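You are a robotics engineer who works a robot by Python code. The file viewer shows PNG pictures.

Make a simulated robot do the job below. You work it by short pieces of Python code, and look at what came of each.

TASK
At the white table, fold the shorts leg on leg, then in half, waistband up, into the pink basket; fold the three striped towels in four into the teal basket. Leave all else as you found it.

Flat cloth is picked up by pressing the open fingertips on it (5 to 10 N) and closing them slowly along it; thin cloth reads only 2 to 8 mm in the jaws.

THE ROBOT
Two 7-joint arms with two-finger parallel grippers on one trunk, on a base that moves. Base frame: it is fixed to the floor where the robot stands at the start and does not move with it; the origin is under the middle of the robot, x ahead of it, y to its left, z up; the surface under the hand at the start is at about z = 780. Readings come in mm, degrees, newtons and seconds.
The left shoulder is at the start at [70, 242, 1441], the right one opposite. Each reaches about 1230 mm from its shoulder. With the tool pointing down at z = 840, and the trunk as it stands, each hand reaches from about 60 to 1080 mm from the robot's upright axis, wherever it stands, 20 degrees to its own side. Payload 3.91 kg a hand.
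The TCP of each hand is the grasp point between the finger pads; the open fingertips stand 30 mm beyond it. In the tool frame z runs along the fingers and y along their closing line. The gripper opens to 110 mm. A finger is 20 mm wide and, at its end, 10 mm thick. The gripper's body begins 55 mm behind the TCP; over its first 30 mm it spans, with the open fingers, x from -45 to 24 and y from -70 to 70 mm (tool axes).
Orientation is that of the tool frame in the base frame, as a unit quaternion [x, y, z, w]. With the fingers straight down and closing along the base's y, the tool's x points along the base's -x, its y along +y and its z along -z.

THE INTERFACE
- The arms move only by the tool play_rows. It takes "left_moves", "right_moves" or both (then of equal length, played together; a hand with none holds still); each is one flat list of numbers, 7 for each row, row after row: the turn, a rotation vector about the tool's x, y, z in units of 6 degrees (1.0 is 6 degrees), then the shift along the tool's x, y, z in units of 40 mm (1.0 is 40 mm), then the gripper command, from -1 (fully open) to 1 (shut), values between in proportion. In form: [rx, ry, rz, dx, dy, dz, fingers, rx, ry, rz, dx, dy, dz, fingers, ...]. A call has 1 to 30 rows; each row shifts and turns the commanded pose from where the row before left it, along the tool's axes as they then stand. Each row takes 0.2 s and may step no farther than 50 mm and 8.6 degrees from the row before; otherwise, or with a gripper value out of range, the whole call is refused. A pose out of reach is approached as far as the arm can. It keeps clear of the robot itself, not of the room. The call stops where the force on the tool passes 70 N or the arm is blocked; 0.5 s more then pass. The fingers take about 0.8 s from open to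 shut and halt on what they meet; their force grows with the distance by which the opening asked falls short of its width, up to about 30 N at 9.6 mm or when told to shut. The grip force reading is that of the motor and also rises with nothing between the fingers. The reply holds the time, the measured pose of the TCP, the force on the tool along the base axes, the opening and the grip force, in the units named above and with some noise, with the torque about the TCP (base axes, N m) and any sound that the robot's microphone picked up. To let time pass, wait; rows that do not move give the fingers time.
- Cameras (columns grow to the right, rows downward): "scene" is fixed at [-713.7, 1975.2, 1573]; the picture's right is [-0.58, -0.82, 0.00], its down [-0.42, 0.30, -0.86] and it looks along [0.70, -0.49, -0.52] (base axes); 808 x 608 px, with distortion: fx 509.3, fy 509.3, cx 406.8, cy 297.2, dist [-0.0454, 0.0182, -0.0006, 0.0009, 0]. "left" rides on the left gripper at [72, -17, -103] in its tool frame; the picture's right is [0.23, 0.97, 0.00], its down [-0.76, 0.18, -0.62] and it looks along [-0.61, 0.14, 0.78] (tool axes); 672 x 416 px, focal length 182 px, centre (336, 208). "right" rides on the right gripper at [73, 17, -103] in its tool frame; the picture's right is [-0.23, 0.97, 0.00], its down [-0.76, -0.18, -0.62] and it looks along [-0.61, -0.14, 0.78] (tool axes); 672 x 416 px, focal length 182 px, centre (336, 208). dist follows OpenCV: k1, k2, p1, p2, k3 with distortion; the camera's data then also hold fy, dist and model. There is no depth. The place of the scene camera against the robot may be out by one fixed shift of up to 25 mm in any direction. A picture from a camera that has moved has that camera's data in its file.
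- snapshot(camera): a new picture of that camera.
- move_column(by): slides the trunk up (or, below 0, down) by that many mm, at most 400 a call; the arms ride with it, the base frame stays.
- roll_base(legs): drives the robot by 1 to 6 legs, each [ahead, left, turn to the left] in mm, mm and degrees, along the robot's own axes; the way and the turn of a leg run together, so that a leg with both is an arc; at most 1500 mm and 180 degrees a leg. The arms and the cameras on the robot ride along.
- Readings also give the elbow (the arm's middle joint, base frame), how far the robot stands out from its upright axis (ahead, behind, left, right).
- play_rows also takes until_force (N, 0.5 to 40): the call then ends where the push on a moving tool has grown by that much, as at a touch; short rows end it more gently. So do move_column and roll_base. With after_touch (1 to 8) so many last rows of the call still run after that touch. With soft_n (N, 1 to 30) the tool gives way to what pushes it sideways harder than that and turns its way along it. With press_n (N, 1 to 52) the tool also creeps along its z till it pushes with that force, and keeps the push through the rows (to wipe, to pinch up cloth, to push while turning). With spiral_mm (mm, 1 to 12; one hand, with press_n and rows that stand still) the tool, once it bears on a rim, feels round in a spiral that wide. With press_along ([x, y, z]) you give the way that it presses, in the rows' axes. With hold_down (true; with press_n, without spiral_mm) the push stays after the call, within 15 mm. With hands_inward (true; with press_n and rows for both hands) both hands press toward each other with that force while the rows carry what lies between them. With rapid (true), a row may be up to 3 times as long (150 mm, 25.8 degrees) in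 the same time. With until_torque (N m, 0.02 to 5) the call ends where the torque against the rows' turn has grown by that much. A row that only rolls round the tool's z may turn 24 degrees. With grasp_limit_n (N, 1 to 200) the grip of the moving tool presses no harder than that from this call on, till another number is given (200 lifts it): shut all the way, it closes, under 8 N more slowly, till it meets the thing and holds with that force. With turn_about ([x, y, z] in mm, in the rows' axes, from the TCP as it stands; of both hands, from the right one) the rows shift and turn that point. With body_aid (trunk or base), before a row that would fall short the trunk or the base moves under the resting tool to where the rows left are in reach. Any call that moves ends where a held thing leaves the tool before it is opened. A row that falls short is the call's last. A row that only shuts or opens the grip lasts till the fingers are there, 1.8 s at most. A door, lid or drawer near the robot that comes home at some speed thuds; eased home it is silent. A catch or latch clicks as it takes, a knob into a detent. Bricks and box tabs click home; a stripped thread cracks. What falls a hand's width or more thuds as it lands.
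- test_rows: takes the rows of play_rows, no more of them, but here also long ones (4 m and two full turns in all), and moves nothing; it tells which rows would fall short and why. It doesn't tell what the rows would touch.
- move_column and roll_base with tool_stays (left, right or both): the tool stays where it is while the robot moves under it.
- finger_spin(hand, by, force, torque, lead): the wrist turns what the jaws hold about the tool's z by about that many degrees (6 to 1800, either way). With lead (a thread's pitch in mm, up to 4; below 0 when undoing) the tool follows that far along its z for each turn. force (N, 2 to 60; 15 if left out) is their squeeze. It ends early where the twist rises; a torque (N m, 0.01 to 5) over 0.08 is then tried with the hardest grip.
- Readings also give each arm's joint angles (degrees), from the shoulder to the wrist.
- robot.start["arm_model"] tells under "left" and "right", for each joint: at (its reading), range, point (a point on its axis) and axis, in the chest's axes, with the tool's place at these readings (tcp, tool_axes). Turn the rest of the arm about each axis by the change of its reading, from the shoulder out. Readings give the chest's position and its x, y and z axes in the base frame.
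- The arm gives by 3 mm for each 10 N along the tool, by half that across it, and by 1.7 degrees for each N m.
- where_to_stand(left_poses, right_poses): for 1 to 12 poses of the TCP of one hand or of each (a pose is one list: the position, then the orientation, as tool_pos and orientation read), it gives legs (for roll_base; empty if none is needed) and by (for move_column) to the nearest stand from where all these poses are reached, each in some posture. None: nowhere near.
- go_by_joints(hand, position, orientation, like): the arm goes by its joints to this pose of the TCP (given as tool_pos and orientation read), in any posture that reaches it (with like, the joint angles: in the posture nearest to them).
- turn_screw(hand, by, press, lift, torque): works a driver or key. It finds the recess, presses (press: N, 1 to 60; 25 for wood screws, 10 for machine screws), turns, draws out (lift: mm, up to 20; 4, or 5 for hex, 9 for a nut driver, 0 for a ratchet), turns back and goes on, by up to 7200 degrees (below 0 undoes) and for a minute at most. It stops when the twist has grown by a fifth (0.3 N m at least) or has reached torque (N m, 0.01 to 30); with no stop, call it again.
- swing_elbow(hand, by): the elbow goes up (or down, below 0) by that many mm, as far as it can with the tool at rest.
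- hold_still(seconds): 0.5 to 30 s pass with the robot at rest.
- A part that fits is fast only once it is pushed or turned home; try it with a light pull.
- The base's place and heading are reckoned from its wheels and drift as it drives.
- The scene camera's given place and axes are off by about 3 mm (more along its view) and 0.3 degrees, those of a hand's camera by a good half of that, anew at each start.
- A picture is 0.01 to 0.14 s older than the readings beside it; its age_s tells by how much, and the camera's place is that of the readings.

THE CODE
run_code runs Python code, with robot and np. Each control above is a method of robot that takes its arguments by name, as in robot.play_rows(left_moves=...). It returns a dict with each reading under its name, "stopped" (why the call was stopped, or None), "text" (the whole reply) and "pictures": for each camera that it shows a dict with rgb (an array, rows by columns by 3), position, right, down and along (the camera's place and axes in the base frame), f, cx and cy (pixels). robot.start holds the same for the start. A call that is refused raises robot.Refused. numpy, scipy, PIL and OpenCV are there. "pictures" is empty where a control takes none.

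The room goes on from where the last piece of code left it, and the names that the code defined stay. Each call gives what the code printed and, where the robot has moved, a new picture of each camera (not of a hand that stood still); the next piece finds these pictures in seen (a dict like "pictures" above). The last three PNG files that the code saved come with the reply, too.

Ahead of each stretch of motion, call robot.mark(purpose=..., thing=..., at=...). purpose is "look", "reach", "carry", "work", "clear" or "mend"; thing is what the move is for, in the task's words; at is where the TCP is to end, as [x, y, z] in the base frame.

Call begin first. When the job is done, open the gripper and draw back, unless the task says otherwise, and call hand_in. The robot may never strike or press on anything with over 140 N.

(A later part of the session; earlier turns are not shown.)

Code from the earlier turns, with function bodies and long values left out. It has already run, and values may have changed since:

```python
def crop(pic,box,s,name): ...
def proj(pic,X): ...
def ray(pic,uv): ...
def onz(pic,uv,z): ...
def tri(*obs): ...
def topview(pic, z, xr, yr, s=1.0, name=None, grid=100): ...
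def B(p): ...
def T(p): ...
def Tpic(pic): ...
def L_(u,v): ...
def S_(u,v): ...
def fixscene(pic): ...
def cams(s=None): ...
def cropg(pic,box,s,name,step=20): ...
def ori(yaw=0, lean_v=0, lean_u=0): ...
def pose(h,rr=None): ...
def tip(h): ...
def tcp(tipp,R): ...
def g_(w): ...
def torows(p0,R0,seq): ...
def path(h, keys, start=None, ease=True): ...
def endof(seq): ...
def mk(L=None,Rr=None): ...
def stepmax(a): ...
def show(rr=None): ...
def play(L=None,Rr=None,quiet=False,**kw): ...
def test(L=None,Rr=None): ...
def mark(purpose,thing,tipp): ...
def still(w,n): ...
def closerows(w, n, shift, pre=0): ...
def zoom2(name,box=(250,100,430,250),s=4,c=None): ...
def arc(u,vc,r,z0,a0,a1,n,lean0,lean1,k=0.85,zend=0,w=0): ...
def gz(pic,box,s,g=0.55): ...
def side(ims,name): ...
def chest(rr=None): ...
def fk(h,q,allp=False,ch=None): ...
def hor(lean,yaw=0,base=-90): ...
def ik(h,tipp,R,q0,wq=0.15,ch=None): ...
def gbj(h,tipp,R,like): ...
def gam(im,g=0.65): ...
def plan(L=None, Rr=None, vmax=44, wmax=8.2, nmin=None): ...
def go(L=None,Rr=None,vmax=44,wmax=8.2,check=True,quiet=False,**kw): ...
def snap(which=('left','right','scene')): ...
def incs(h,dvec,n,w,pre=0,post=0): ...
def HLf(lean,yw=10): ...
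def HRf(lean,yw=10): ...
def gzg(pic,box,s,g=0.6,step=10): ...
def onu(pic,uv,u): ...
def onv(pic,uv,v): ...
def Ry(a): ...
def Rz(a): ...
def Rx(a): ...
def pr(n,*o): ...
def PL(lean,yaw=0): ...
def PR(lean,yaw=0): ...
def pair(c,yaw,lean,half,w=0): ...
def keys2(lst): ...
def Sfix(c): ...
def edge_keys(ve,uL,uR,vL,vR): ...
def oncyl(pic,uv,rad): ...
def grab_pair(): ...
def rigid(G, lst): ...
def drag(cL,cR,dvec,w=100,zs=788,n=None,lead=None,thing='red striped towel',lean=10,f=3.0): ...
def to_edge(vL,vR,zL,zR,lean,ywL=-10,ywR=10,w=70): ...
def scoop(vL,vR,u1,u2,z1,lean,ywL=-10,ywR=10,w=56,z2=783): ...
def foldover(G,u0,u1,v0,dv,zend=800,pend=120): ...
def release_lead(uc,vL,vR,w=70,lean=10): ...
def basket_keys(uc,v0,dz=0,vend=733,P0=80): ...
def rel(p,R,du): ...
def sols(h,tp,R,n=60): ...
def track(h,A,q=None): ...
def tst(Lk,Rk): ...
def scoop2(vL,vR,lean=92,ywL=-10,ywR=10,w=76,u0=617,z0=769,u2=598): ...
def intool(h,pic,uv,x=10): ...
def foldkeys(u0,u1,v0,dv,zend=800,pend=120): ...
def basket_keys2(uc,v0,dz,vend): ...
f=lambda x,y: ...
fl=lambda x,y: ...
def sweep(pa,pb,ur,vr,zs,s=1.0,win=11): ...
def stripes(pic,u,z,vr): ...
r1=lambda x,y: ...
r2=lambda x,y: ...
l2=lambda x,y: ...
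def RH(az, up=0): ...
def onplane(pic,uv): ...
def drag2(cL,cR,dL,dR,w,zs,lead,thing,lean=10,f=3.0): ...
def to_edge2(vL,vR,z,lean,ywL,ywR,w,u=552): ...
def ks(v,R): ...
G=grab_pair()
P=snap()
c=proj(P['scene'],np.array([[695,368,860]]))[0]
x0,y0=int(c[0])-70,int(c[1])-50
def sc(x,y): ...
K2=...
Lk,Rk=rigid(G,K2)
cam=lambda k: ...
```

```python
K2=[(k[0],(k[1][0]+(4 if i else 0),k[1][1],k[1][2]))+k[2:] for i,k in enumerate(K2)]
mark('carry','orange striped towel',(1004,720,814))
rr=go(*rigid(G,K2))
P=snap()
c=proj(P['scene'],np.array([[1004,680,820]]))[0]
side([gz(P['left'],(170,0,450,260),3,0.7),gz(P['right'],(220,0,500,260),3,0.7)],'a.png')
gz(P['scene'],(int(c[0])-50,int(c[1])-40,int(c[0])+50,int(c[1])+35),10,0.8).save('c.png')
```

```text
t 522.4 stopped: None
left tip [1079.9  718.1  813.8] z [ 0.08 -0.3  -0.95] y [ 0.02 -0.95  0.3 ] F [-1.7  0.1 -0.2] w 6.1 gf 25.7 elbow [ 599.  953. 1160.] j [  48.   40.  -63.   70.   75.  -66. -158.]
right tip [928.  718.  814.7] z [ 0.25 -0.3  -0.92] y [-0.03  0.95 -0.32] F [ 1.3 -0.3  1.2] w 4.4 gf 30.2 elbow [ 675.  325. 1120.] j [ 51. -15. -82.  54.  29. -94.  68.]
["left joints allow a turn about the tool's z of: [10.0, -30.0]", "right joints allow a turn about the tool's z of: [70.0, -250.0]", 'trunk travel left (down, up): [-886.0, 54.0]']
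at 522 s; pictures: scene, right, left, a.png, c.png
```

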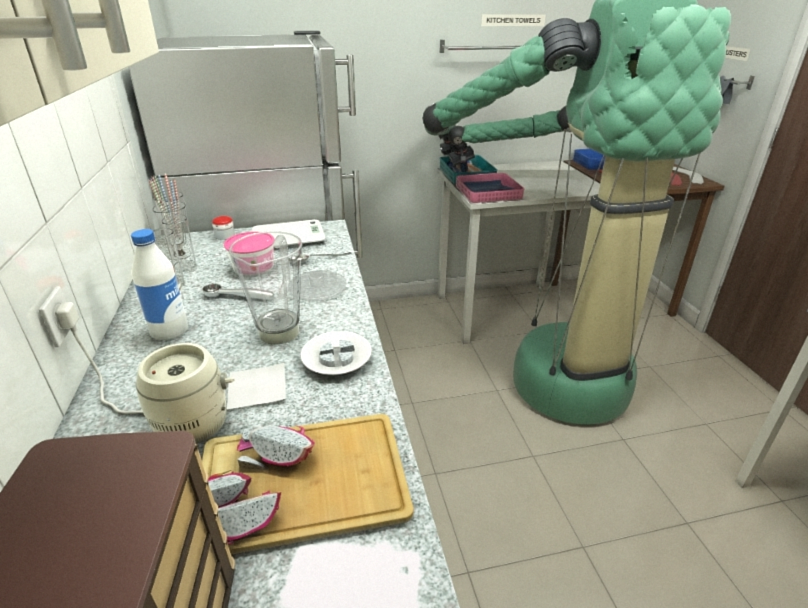

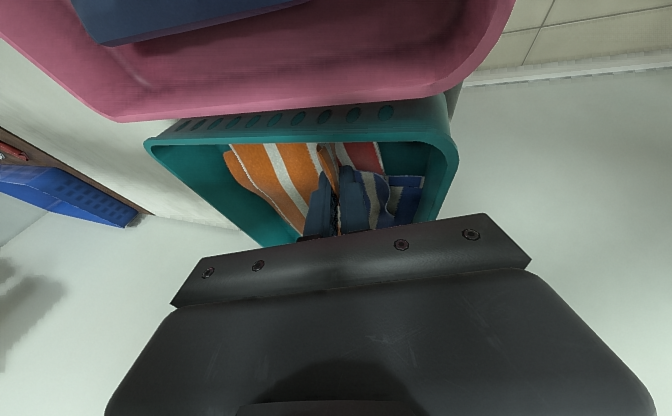

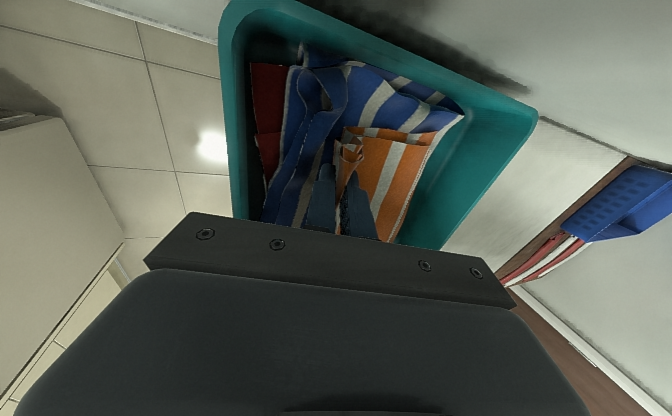

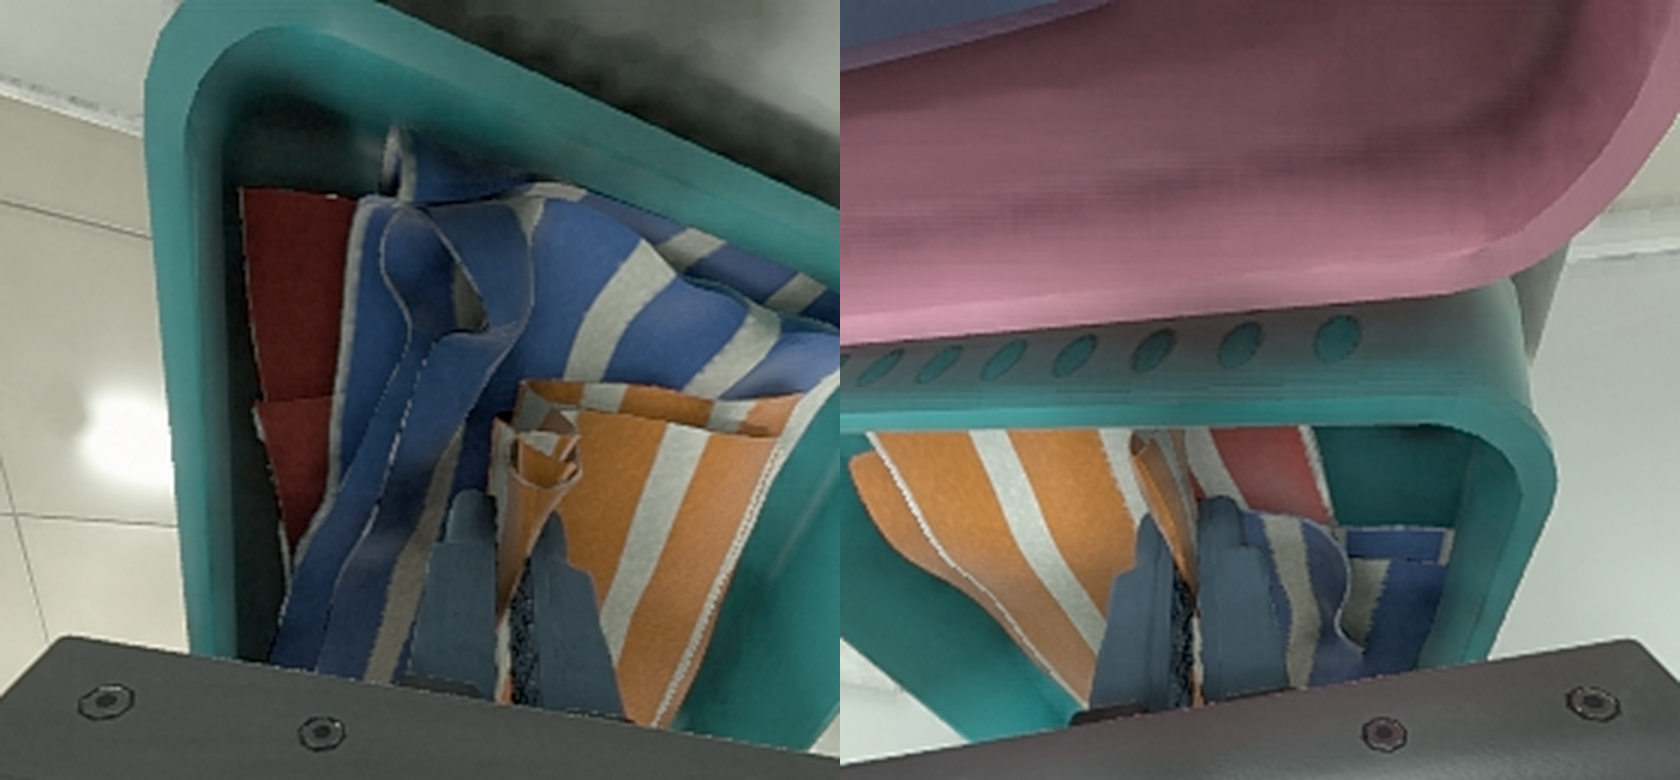

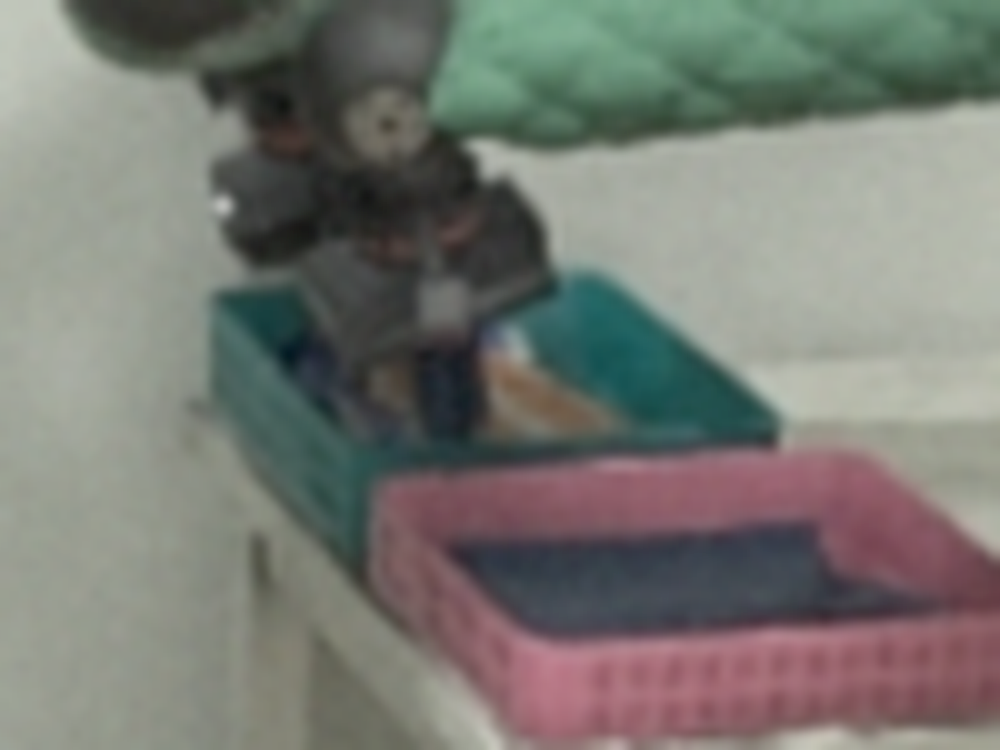

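```python
mark('clear','orange striped towel',(1000,735,960))
K3=[(3,(1004,721,816),-90,59,22),(6,(1004,735,826),-90,59,22),(9,(1004,748,858),-90,59,24),(14,(998,730,960),-78,62,40)]
Lk,Rk=rigid(G,K3)
La,Ra=tst(Lk,Rk);print([cam(k) for k in Lk])
rr=go(Lk,Rk)
P=snap()
side([gz(P['left'],(220,30,470,260),3,0.7),gz(P['right'],(220,30,470,260),3,0.7)],'a.png')
side([topview(P['left'],800,(850,1190),(550,820),2.6,grid=50),topview(P['right'],800,(850,1190),(550,820),2.6,grid=50)],'b.png')
c=proj(P['scene'],np.array([[1004,680,820]]))[0]
gz(P['scene'],(int(c[0])-50,int(c[1])-40,int(c[0])+50,int(c[1])+35),10,0.8).save('c.png')
```

```text
14 every row is in reach
[array([1140.,  779.,  942.]), array([1140.,  793.,  952.]), array([1140.,  806.,  984.]), array([1120.,  808., 1089.])]
t 525.6 stopped: None
left tip [1072.5  744.7  959.2] z [ 0.14 -0.22 -0.97] y [ 0.21 -0.95  0.25] F [-0.4  0.4 -0.3] w 40.1 gf 0.0 elbow [ 590. 1018. 1242.] j [  56.   49.  -67.   85.   76.  -71. -137.]
right tip [923.8 714.7 961.5] z [ 0.29 -0.19 -0.94] y [-0.22  0.94 -0.26] F [ 0.1 -0.3  0.8] w 39.8 gf 0.1 elbow [ 724.  267. 1157.] j [  57.   -8.  -79.   74.   34. -102.   61.]
["left joints allow a turn about the tool's z of: [30.0, -320.0]", "right joints allow a turn about the tool's z of: [110.0, -250.0]", 'trunk travel left (down, up): [-886.0, 54.0]']
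at 526 s; pictures: scene, right, left, a.png, b.png, c.png
```

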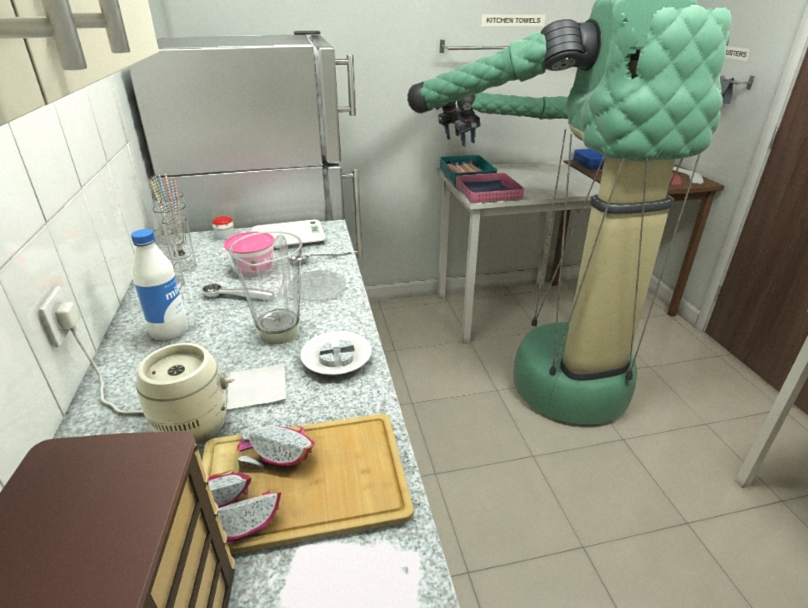

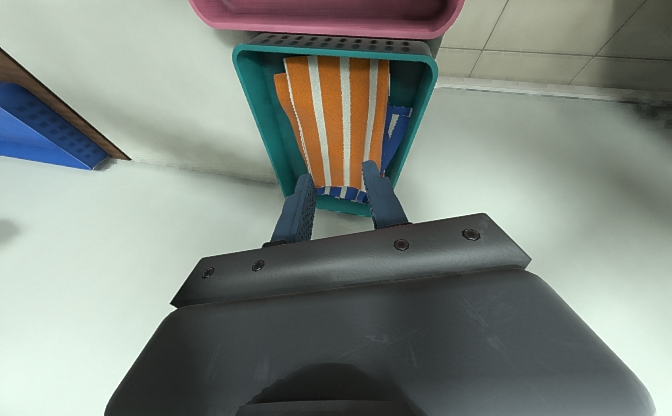

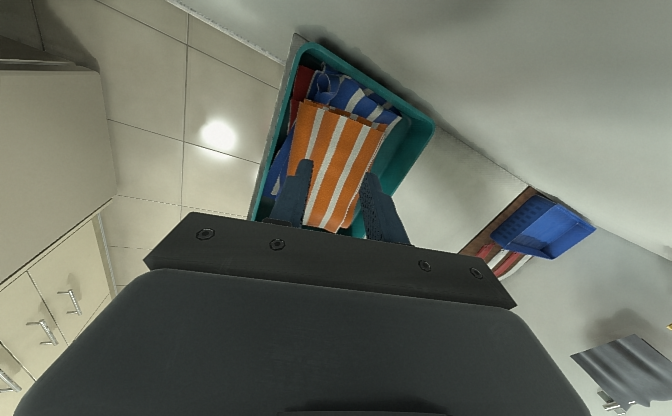

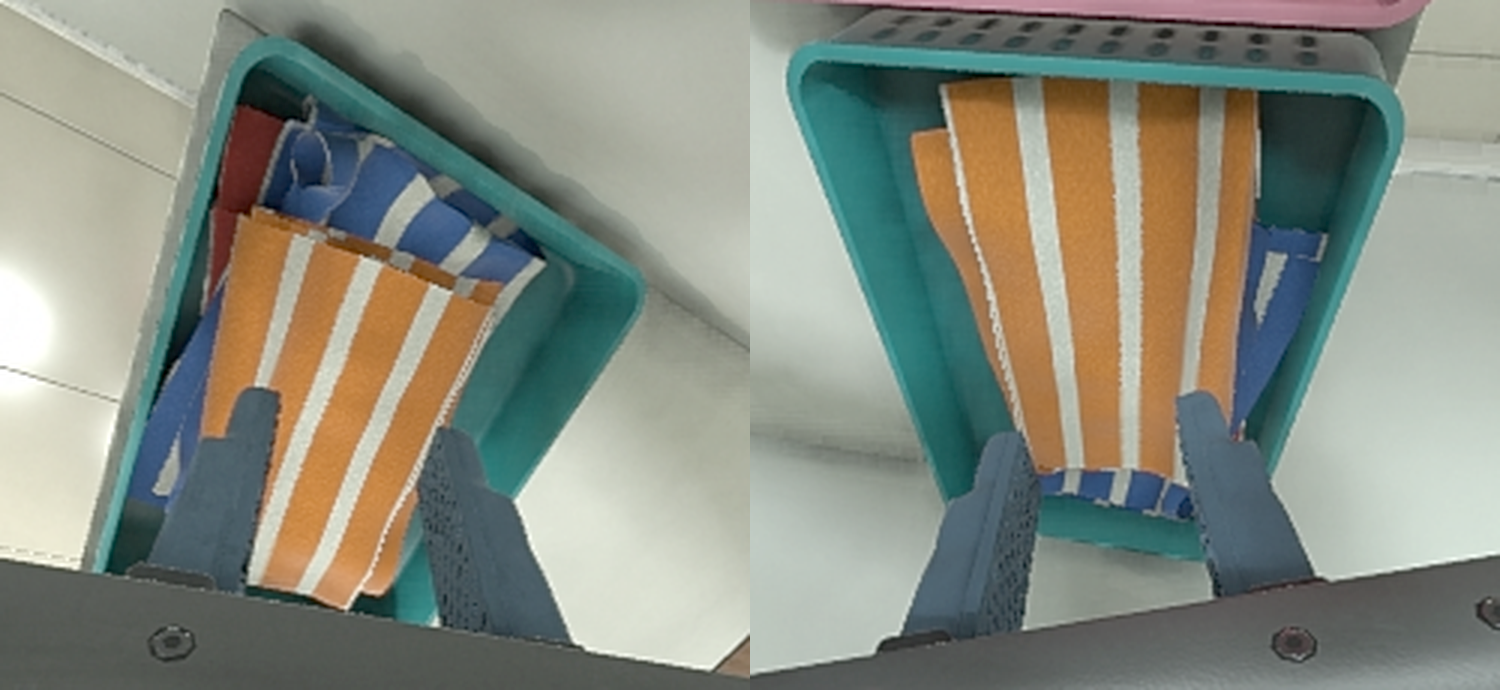

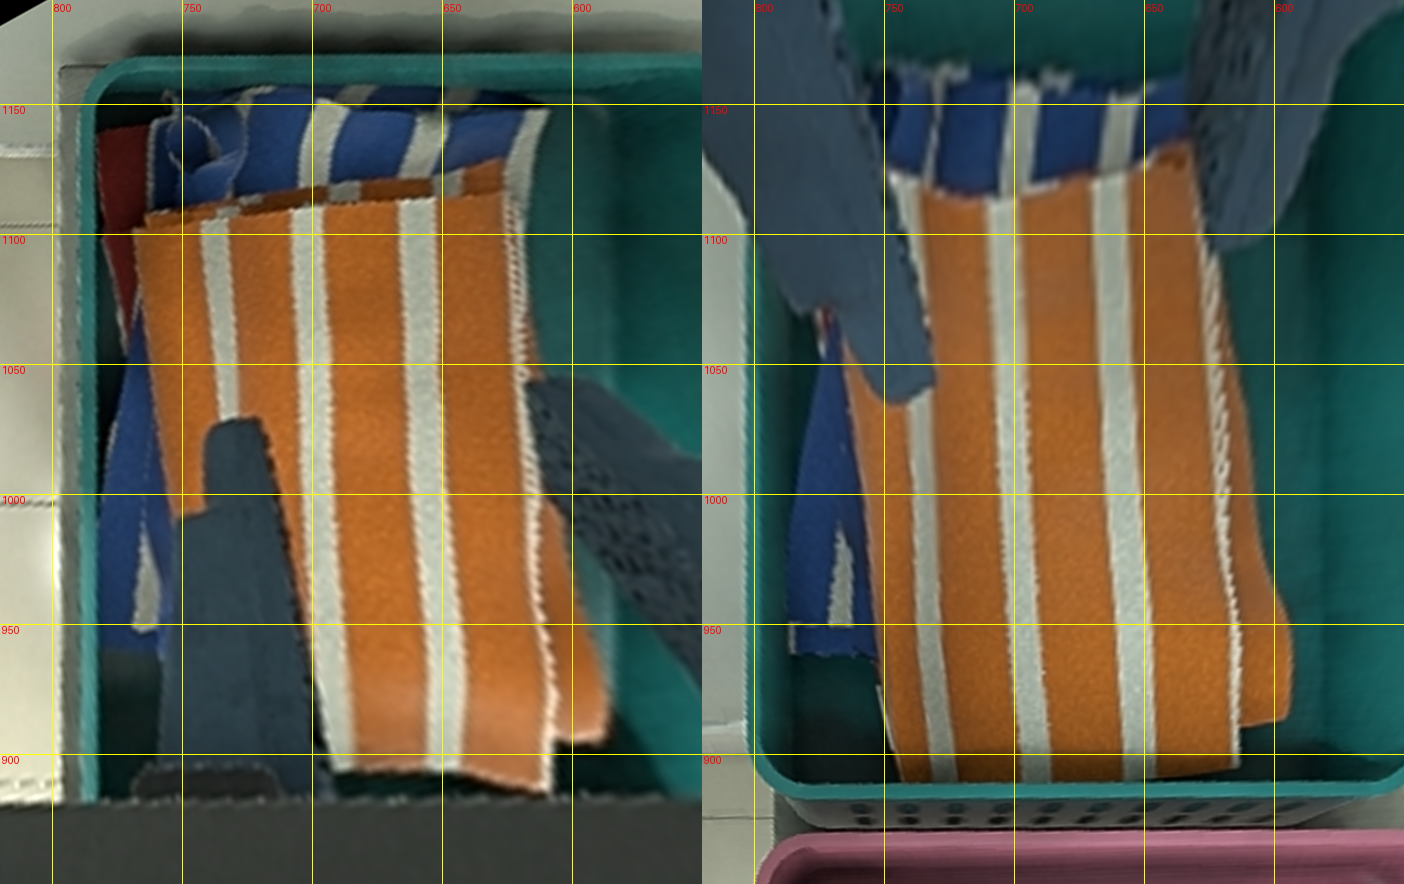

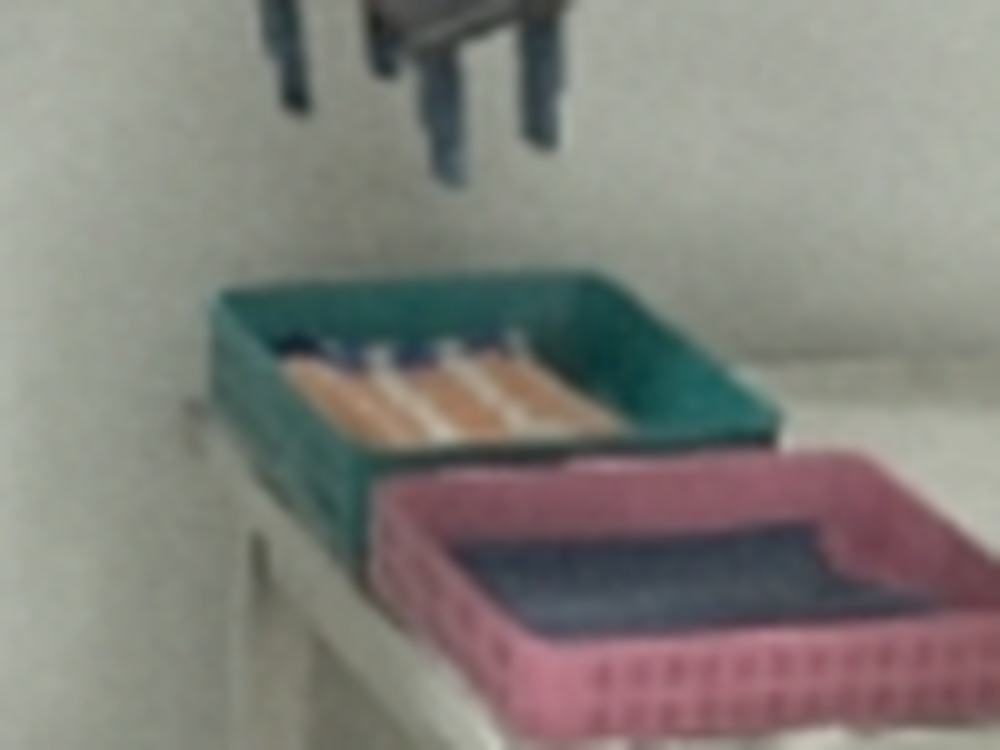

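```python
mark('clear','striped towels in the teal basket',(600,400,1040))
Lk,Rk=rigid(G,[(7,(860,600,1020),-48,62,90),(15,(620,410,1040),0,58,110)])
Lk[0]=(Lk[0][0],Lk[0][1]+np.array([0,15,0]))+Lk[0][2:]
Rk[0]=(Rk[0][0],Rk[0][1]+np.array([-10,-30,0]))+Rk[0][2:]
Lk[1]=(15,np.array([620,560,1040.]))+Lk[1][2:]
Rk[1]=(15,np.array([620,250,1040.]))+Rk[1][2:]
La,Ra=tst(Lk,Rk)
rr=go(Lk,Rk)
P=snap()
side([topview(P['left'],795,(590,1190),(500,830),1.6,grid=50),topview(P['right'],781,(590,1190),(-100,560),1.2,grid=100)],'b.png')
c=proj(P['scene'],np.array([[900,400,900]]))[0]
gz(P['scene'],(430,0,780,240),4,0.9).save('c.png')
st=robot.start['pictures']['scene']
gz(st,(430,0,780,240),4,0.9).save('d.png')
```

```text
19 left hand would fall short: row 16, 17, 18, 19 (row 16: joint 4 at its end (1 is at the shoulder); short by 10.0 mm and 1.0 degrees; the last pose is in reach with the trunk moved by -450.0 mm; with body_aid the robot looks for a place from which the rows are in reach)
right hand would fall short: row 15, 16, 17, 18, 19 (row 15: joint 4 at its end (1 is at the shoulder); short by 3.0 mm and 0.0 degrees; the last pose is in reach with the trunk moved by -500.0 mm; with body_aid the robot looks for a place from which the rows are in reach)
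NOT RUN: left hand would fall short: row 16, 17, 18, 19 (row 16: joint 4 at its end (1 is at the shoulder); short by 10.0 mm and 1.0 degrees; the last pose is in reach with the trunk moved by -450.0 mm; with body_aid the robot looks for a place from which the rows are in reach)
right hand would fall short: row 15, 16, 17, 18, 19 (row 15: joint 4 at its end (1 is at the shoulder); short by 3.0 mm and 0.0 degrees; the last pose is in reach with the trunk moved by -500.0 mm; with body_aid the robot looks for a place from which the rows are in reach)
Traceback (most recent call last):
  File "code154", line 9, in <module>
    rr=go(Lk,Rk)
  File "code25", line 21, in go
    if 'every row is in reach' not in t: print('NOT RUN:',t);raise RuntimeError(t)
                                                             ^^^^^^^^^^^^^^^^^^^^^
RuntimeError: left hand would fall short: row 16, 17, 18, 19 (row 16: joint 4 at its end (1 is at the shoulder); short by 10.0 mm and 1.0 degrees; the last pose is in reach with the trunk moved by -450.0 mm; with body_aid the robot looks for a place from which the rows are in reach)
right hand would fall short: row 15, 16, 17, 18, 19 (row 15: joint 4 at its end (1 is at the shoulder); short by 3.0 mm and 0.0 degrees; the last pose is in reach with the trunk moved by -500.0 mm; with body_aid the robot looks for a place from which the rows are in reach)
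at 526 s; pictures: scene
```

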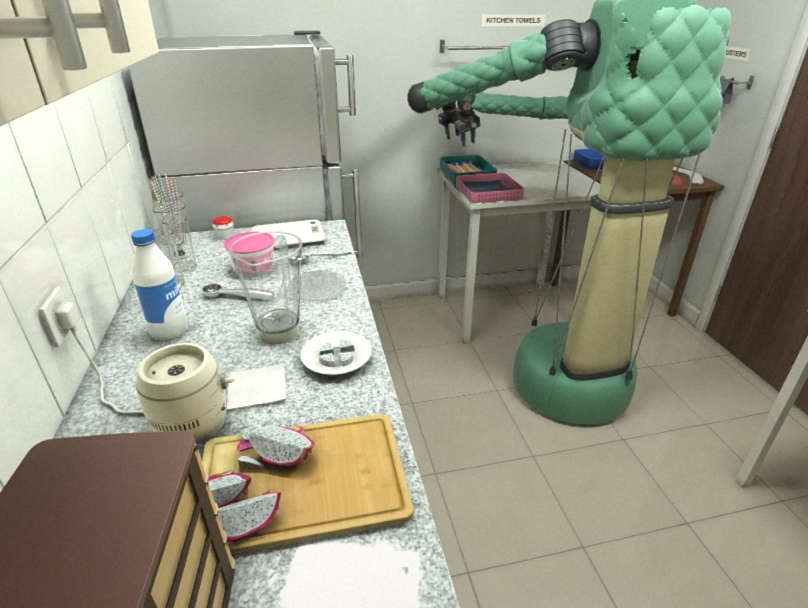

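```python
mark('clear','striped towels in the teal basket',(770,360,1000))
Lk,Rk=rigid(G,[(7,(890,575,990),-46,62,90),(14,(770,360,1000),0,60,110)])
Lk[0]=(Lk[0][0],Lk[0][1]+np.array([0,10,0]))+Lk[0][2:]
Rk[0]=(Rk[0][0],Rk[0][1]+np.array([-5,-25,0]))+Rk[0][2:]
Lk[1]=(14,np.array([770,480,1000.]))+Lk[1][2:]
Rk[1]=(14,np.array([770,240,1000.]))+Rk[1][2:]
La,Ra=tst(Lk,Rk)
rr=go(Lk,Rk)
P=snap()
side([topview(P['left'],795,(590,1190),(500,830),1.6,grid=50),topview(P['right'],781,(590,1190),(-100,560),1.2,grid=100)],'b.png')
gz(P['scene'],(430,0,780,240),4,0.9).save('c.png')
st=robot.start['pictures']['scene']
gz(st,(430,0,780,240),4,0.9).save('d.png')
```

```text
17 every row is in reach
t 530.0 stopped: None
left tip [ 770.4  478.6 1001. ] z [ 0.27  0.09 -0.96] y [0.96 0.01 0.28] F [-0.7  0.3 -0.1] w 108.1 gf 0.1 elbow [ 579.  937. 1121.] j [  43.   38.  -69.  129.   37. -105.  -14.]
right tip [ 771.3  238.8 1001.1] z [ 0.28  0.24 -0.93] y [-0.96 -0.02 -0.29] F [0.1 0.  1.3] w 109.8 gf 0.0 elbow [ 567. -289. 1286.] j [ 61.  58. -90. 133.  48. -66. -12.]
["left joints allow a turn about the tool's z of: [200.0, -200.0]", "right joints allow a turn about the tool's z of: [260.0, -190.0]", 'trunk travel left (down, up): [-886.0, 54.0]']
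at 530 s; pictures: scene, right, left, b.png, c.png, d.png
```

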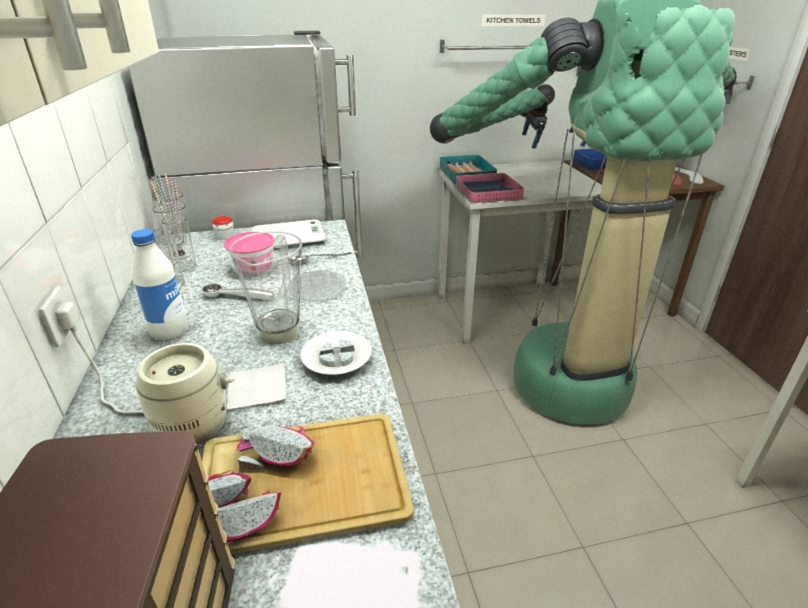

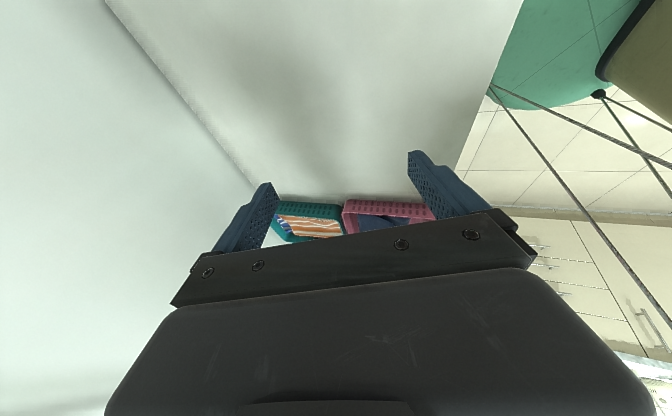

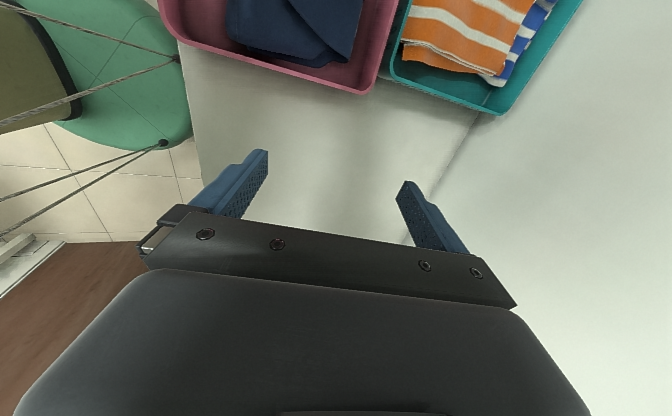

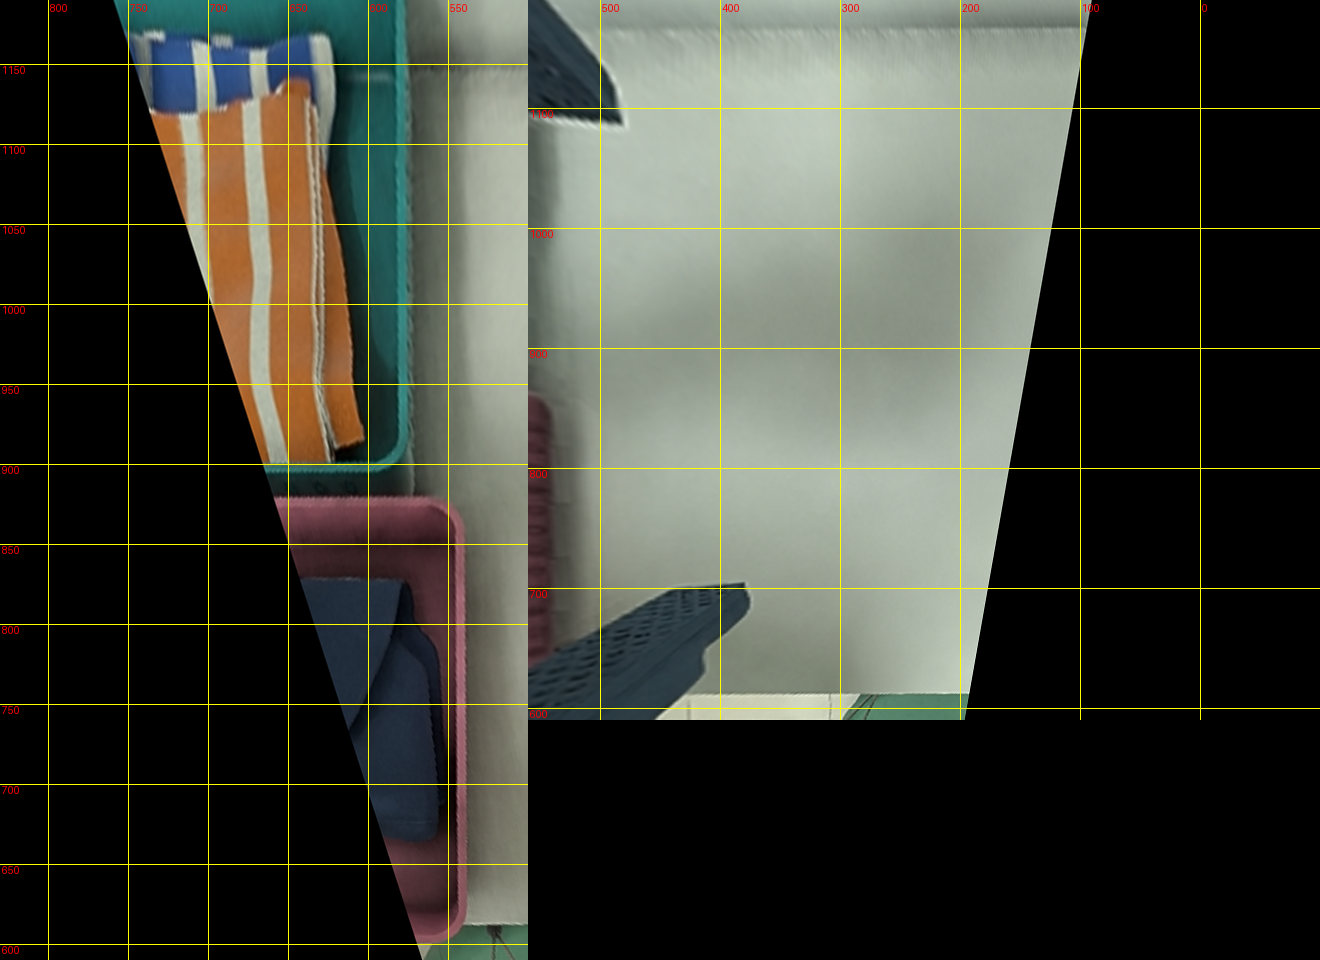

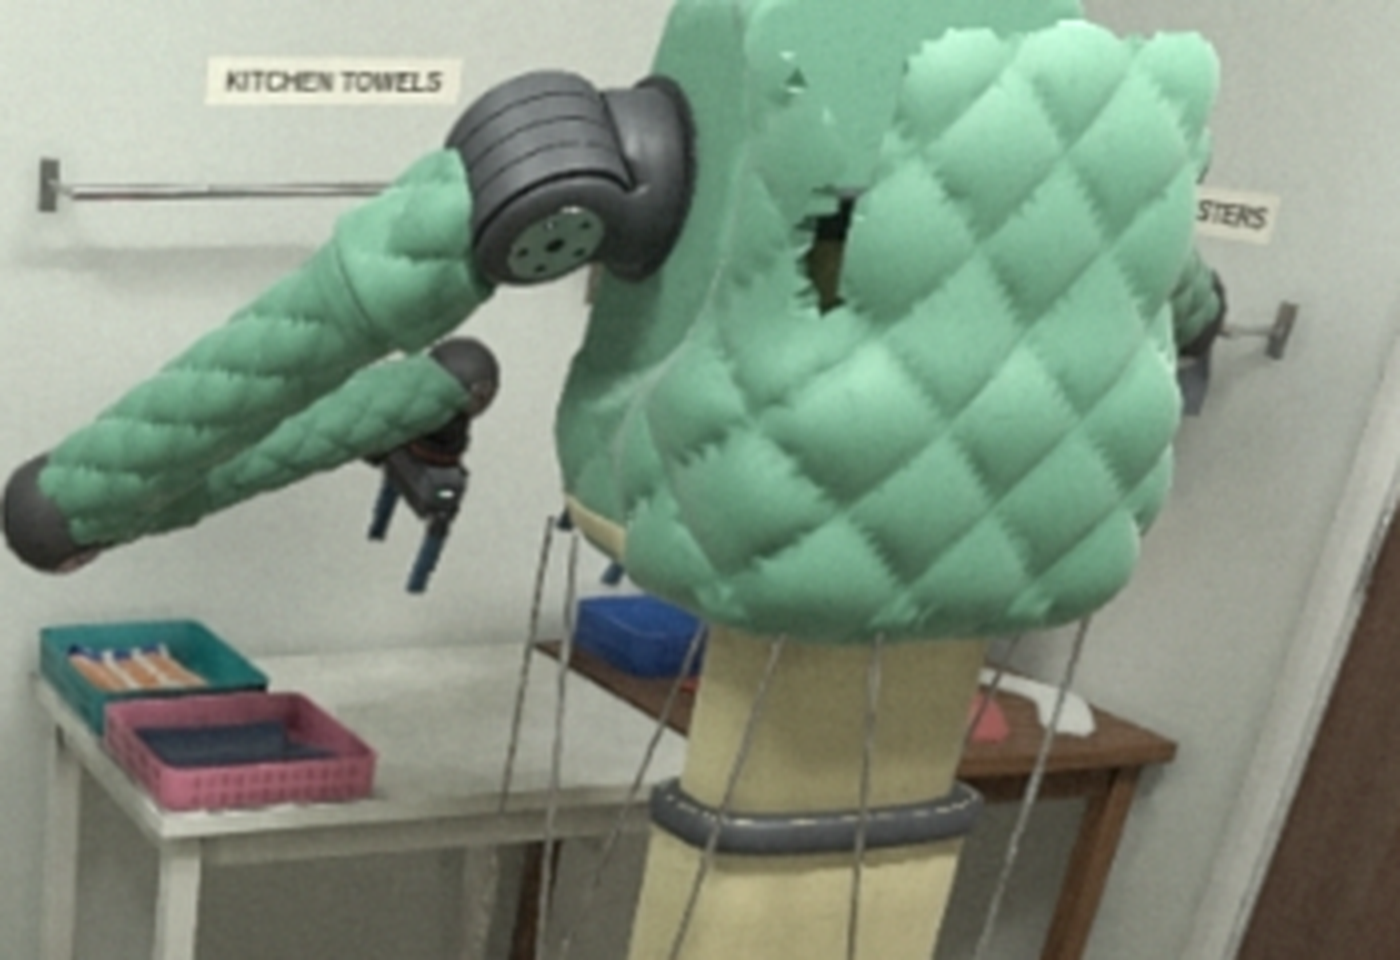

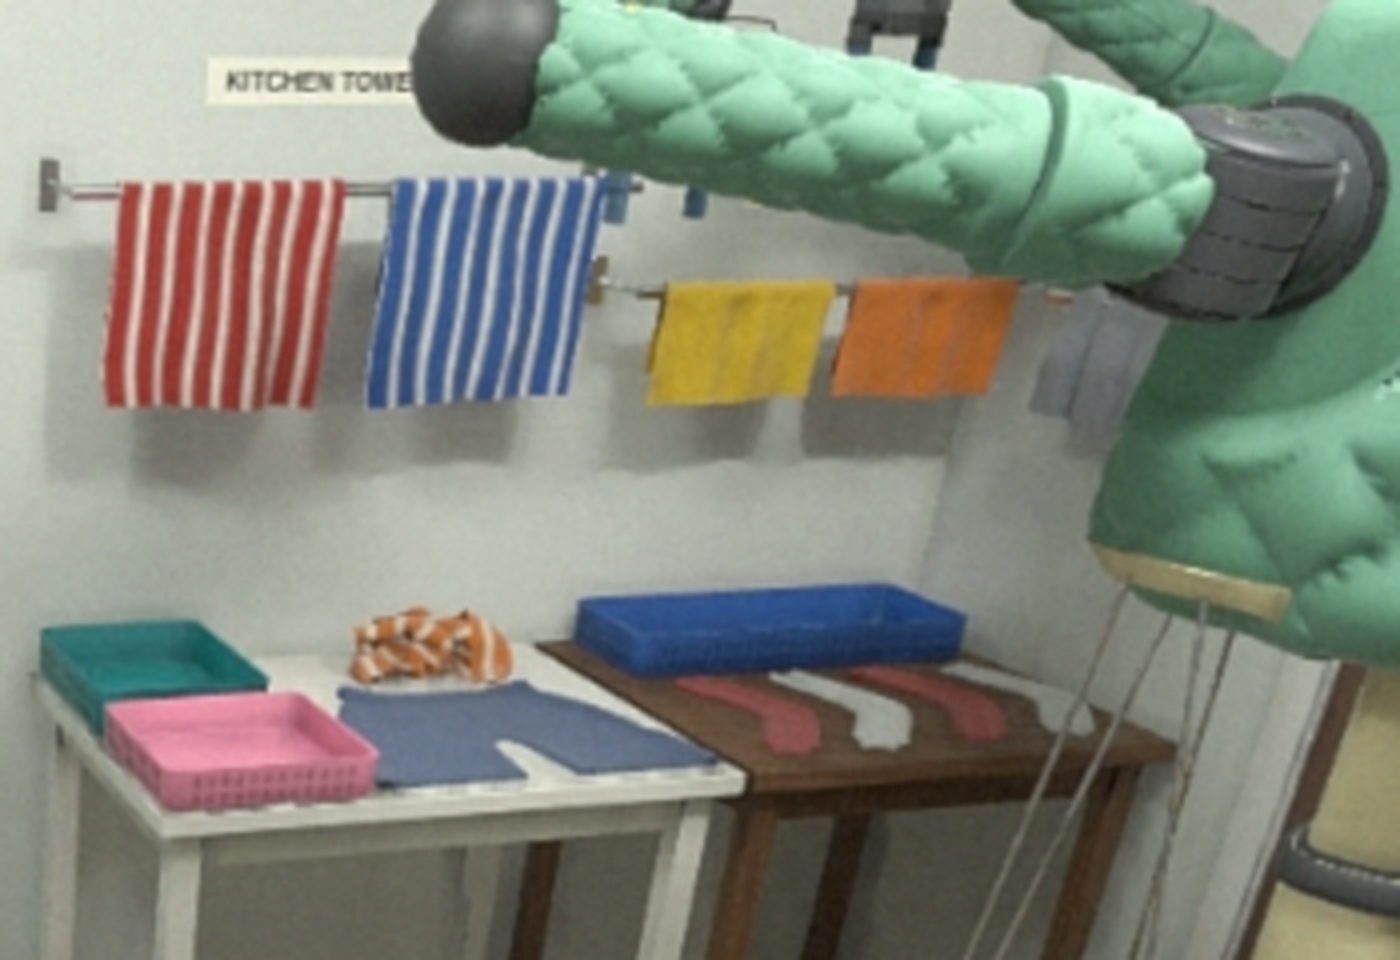

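Request:
hand_in()

```text
Handed in.
```

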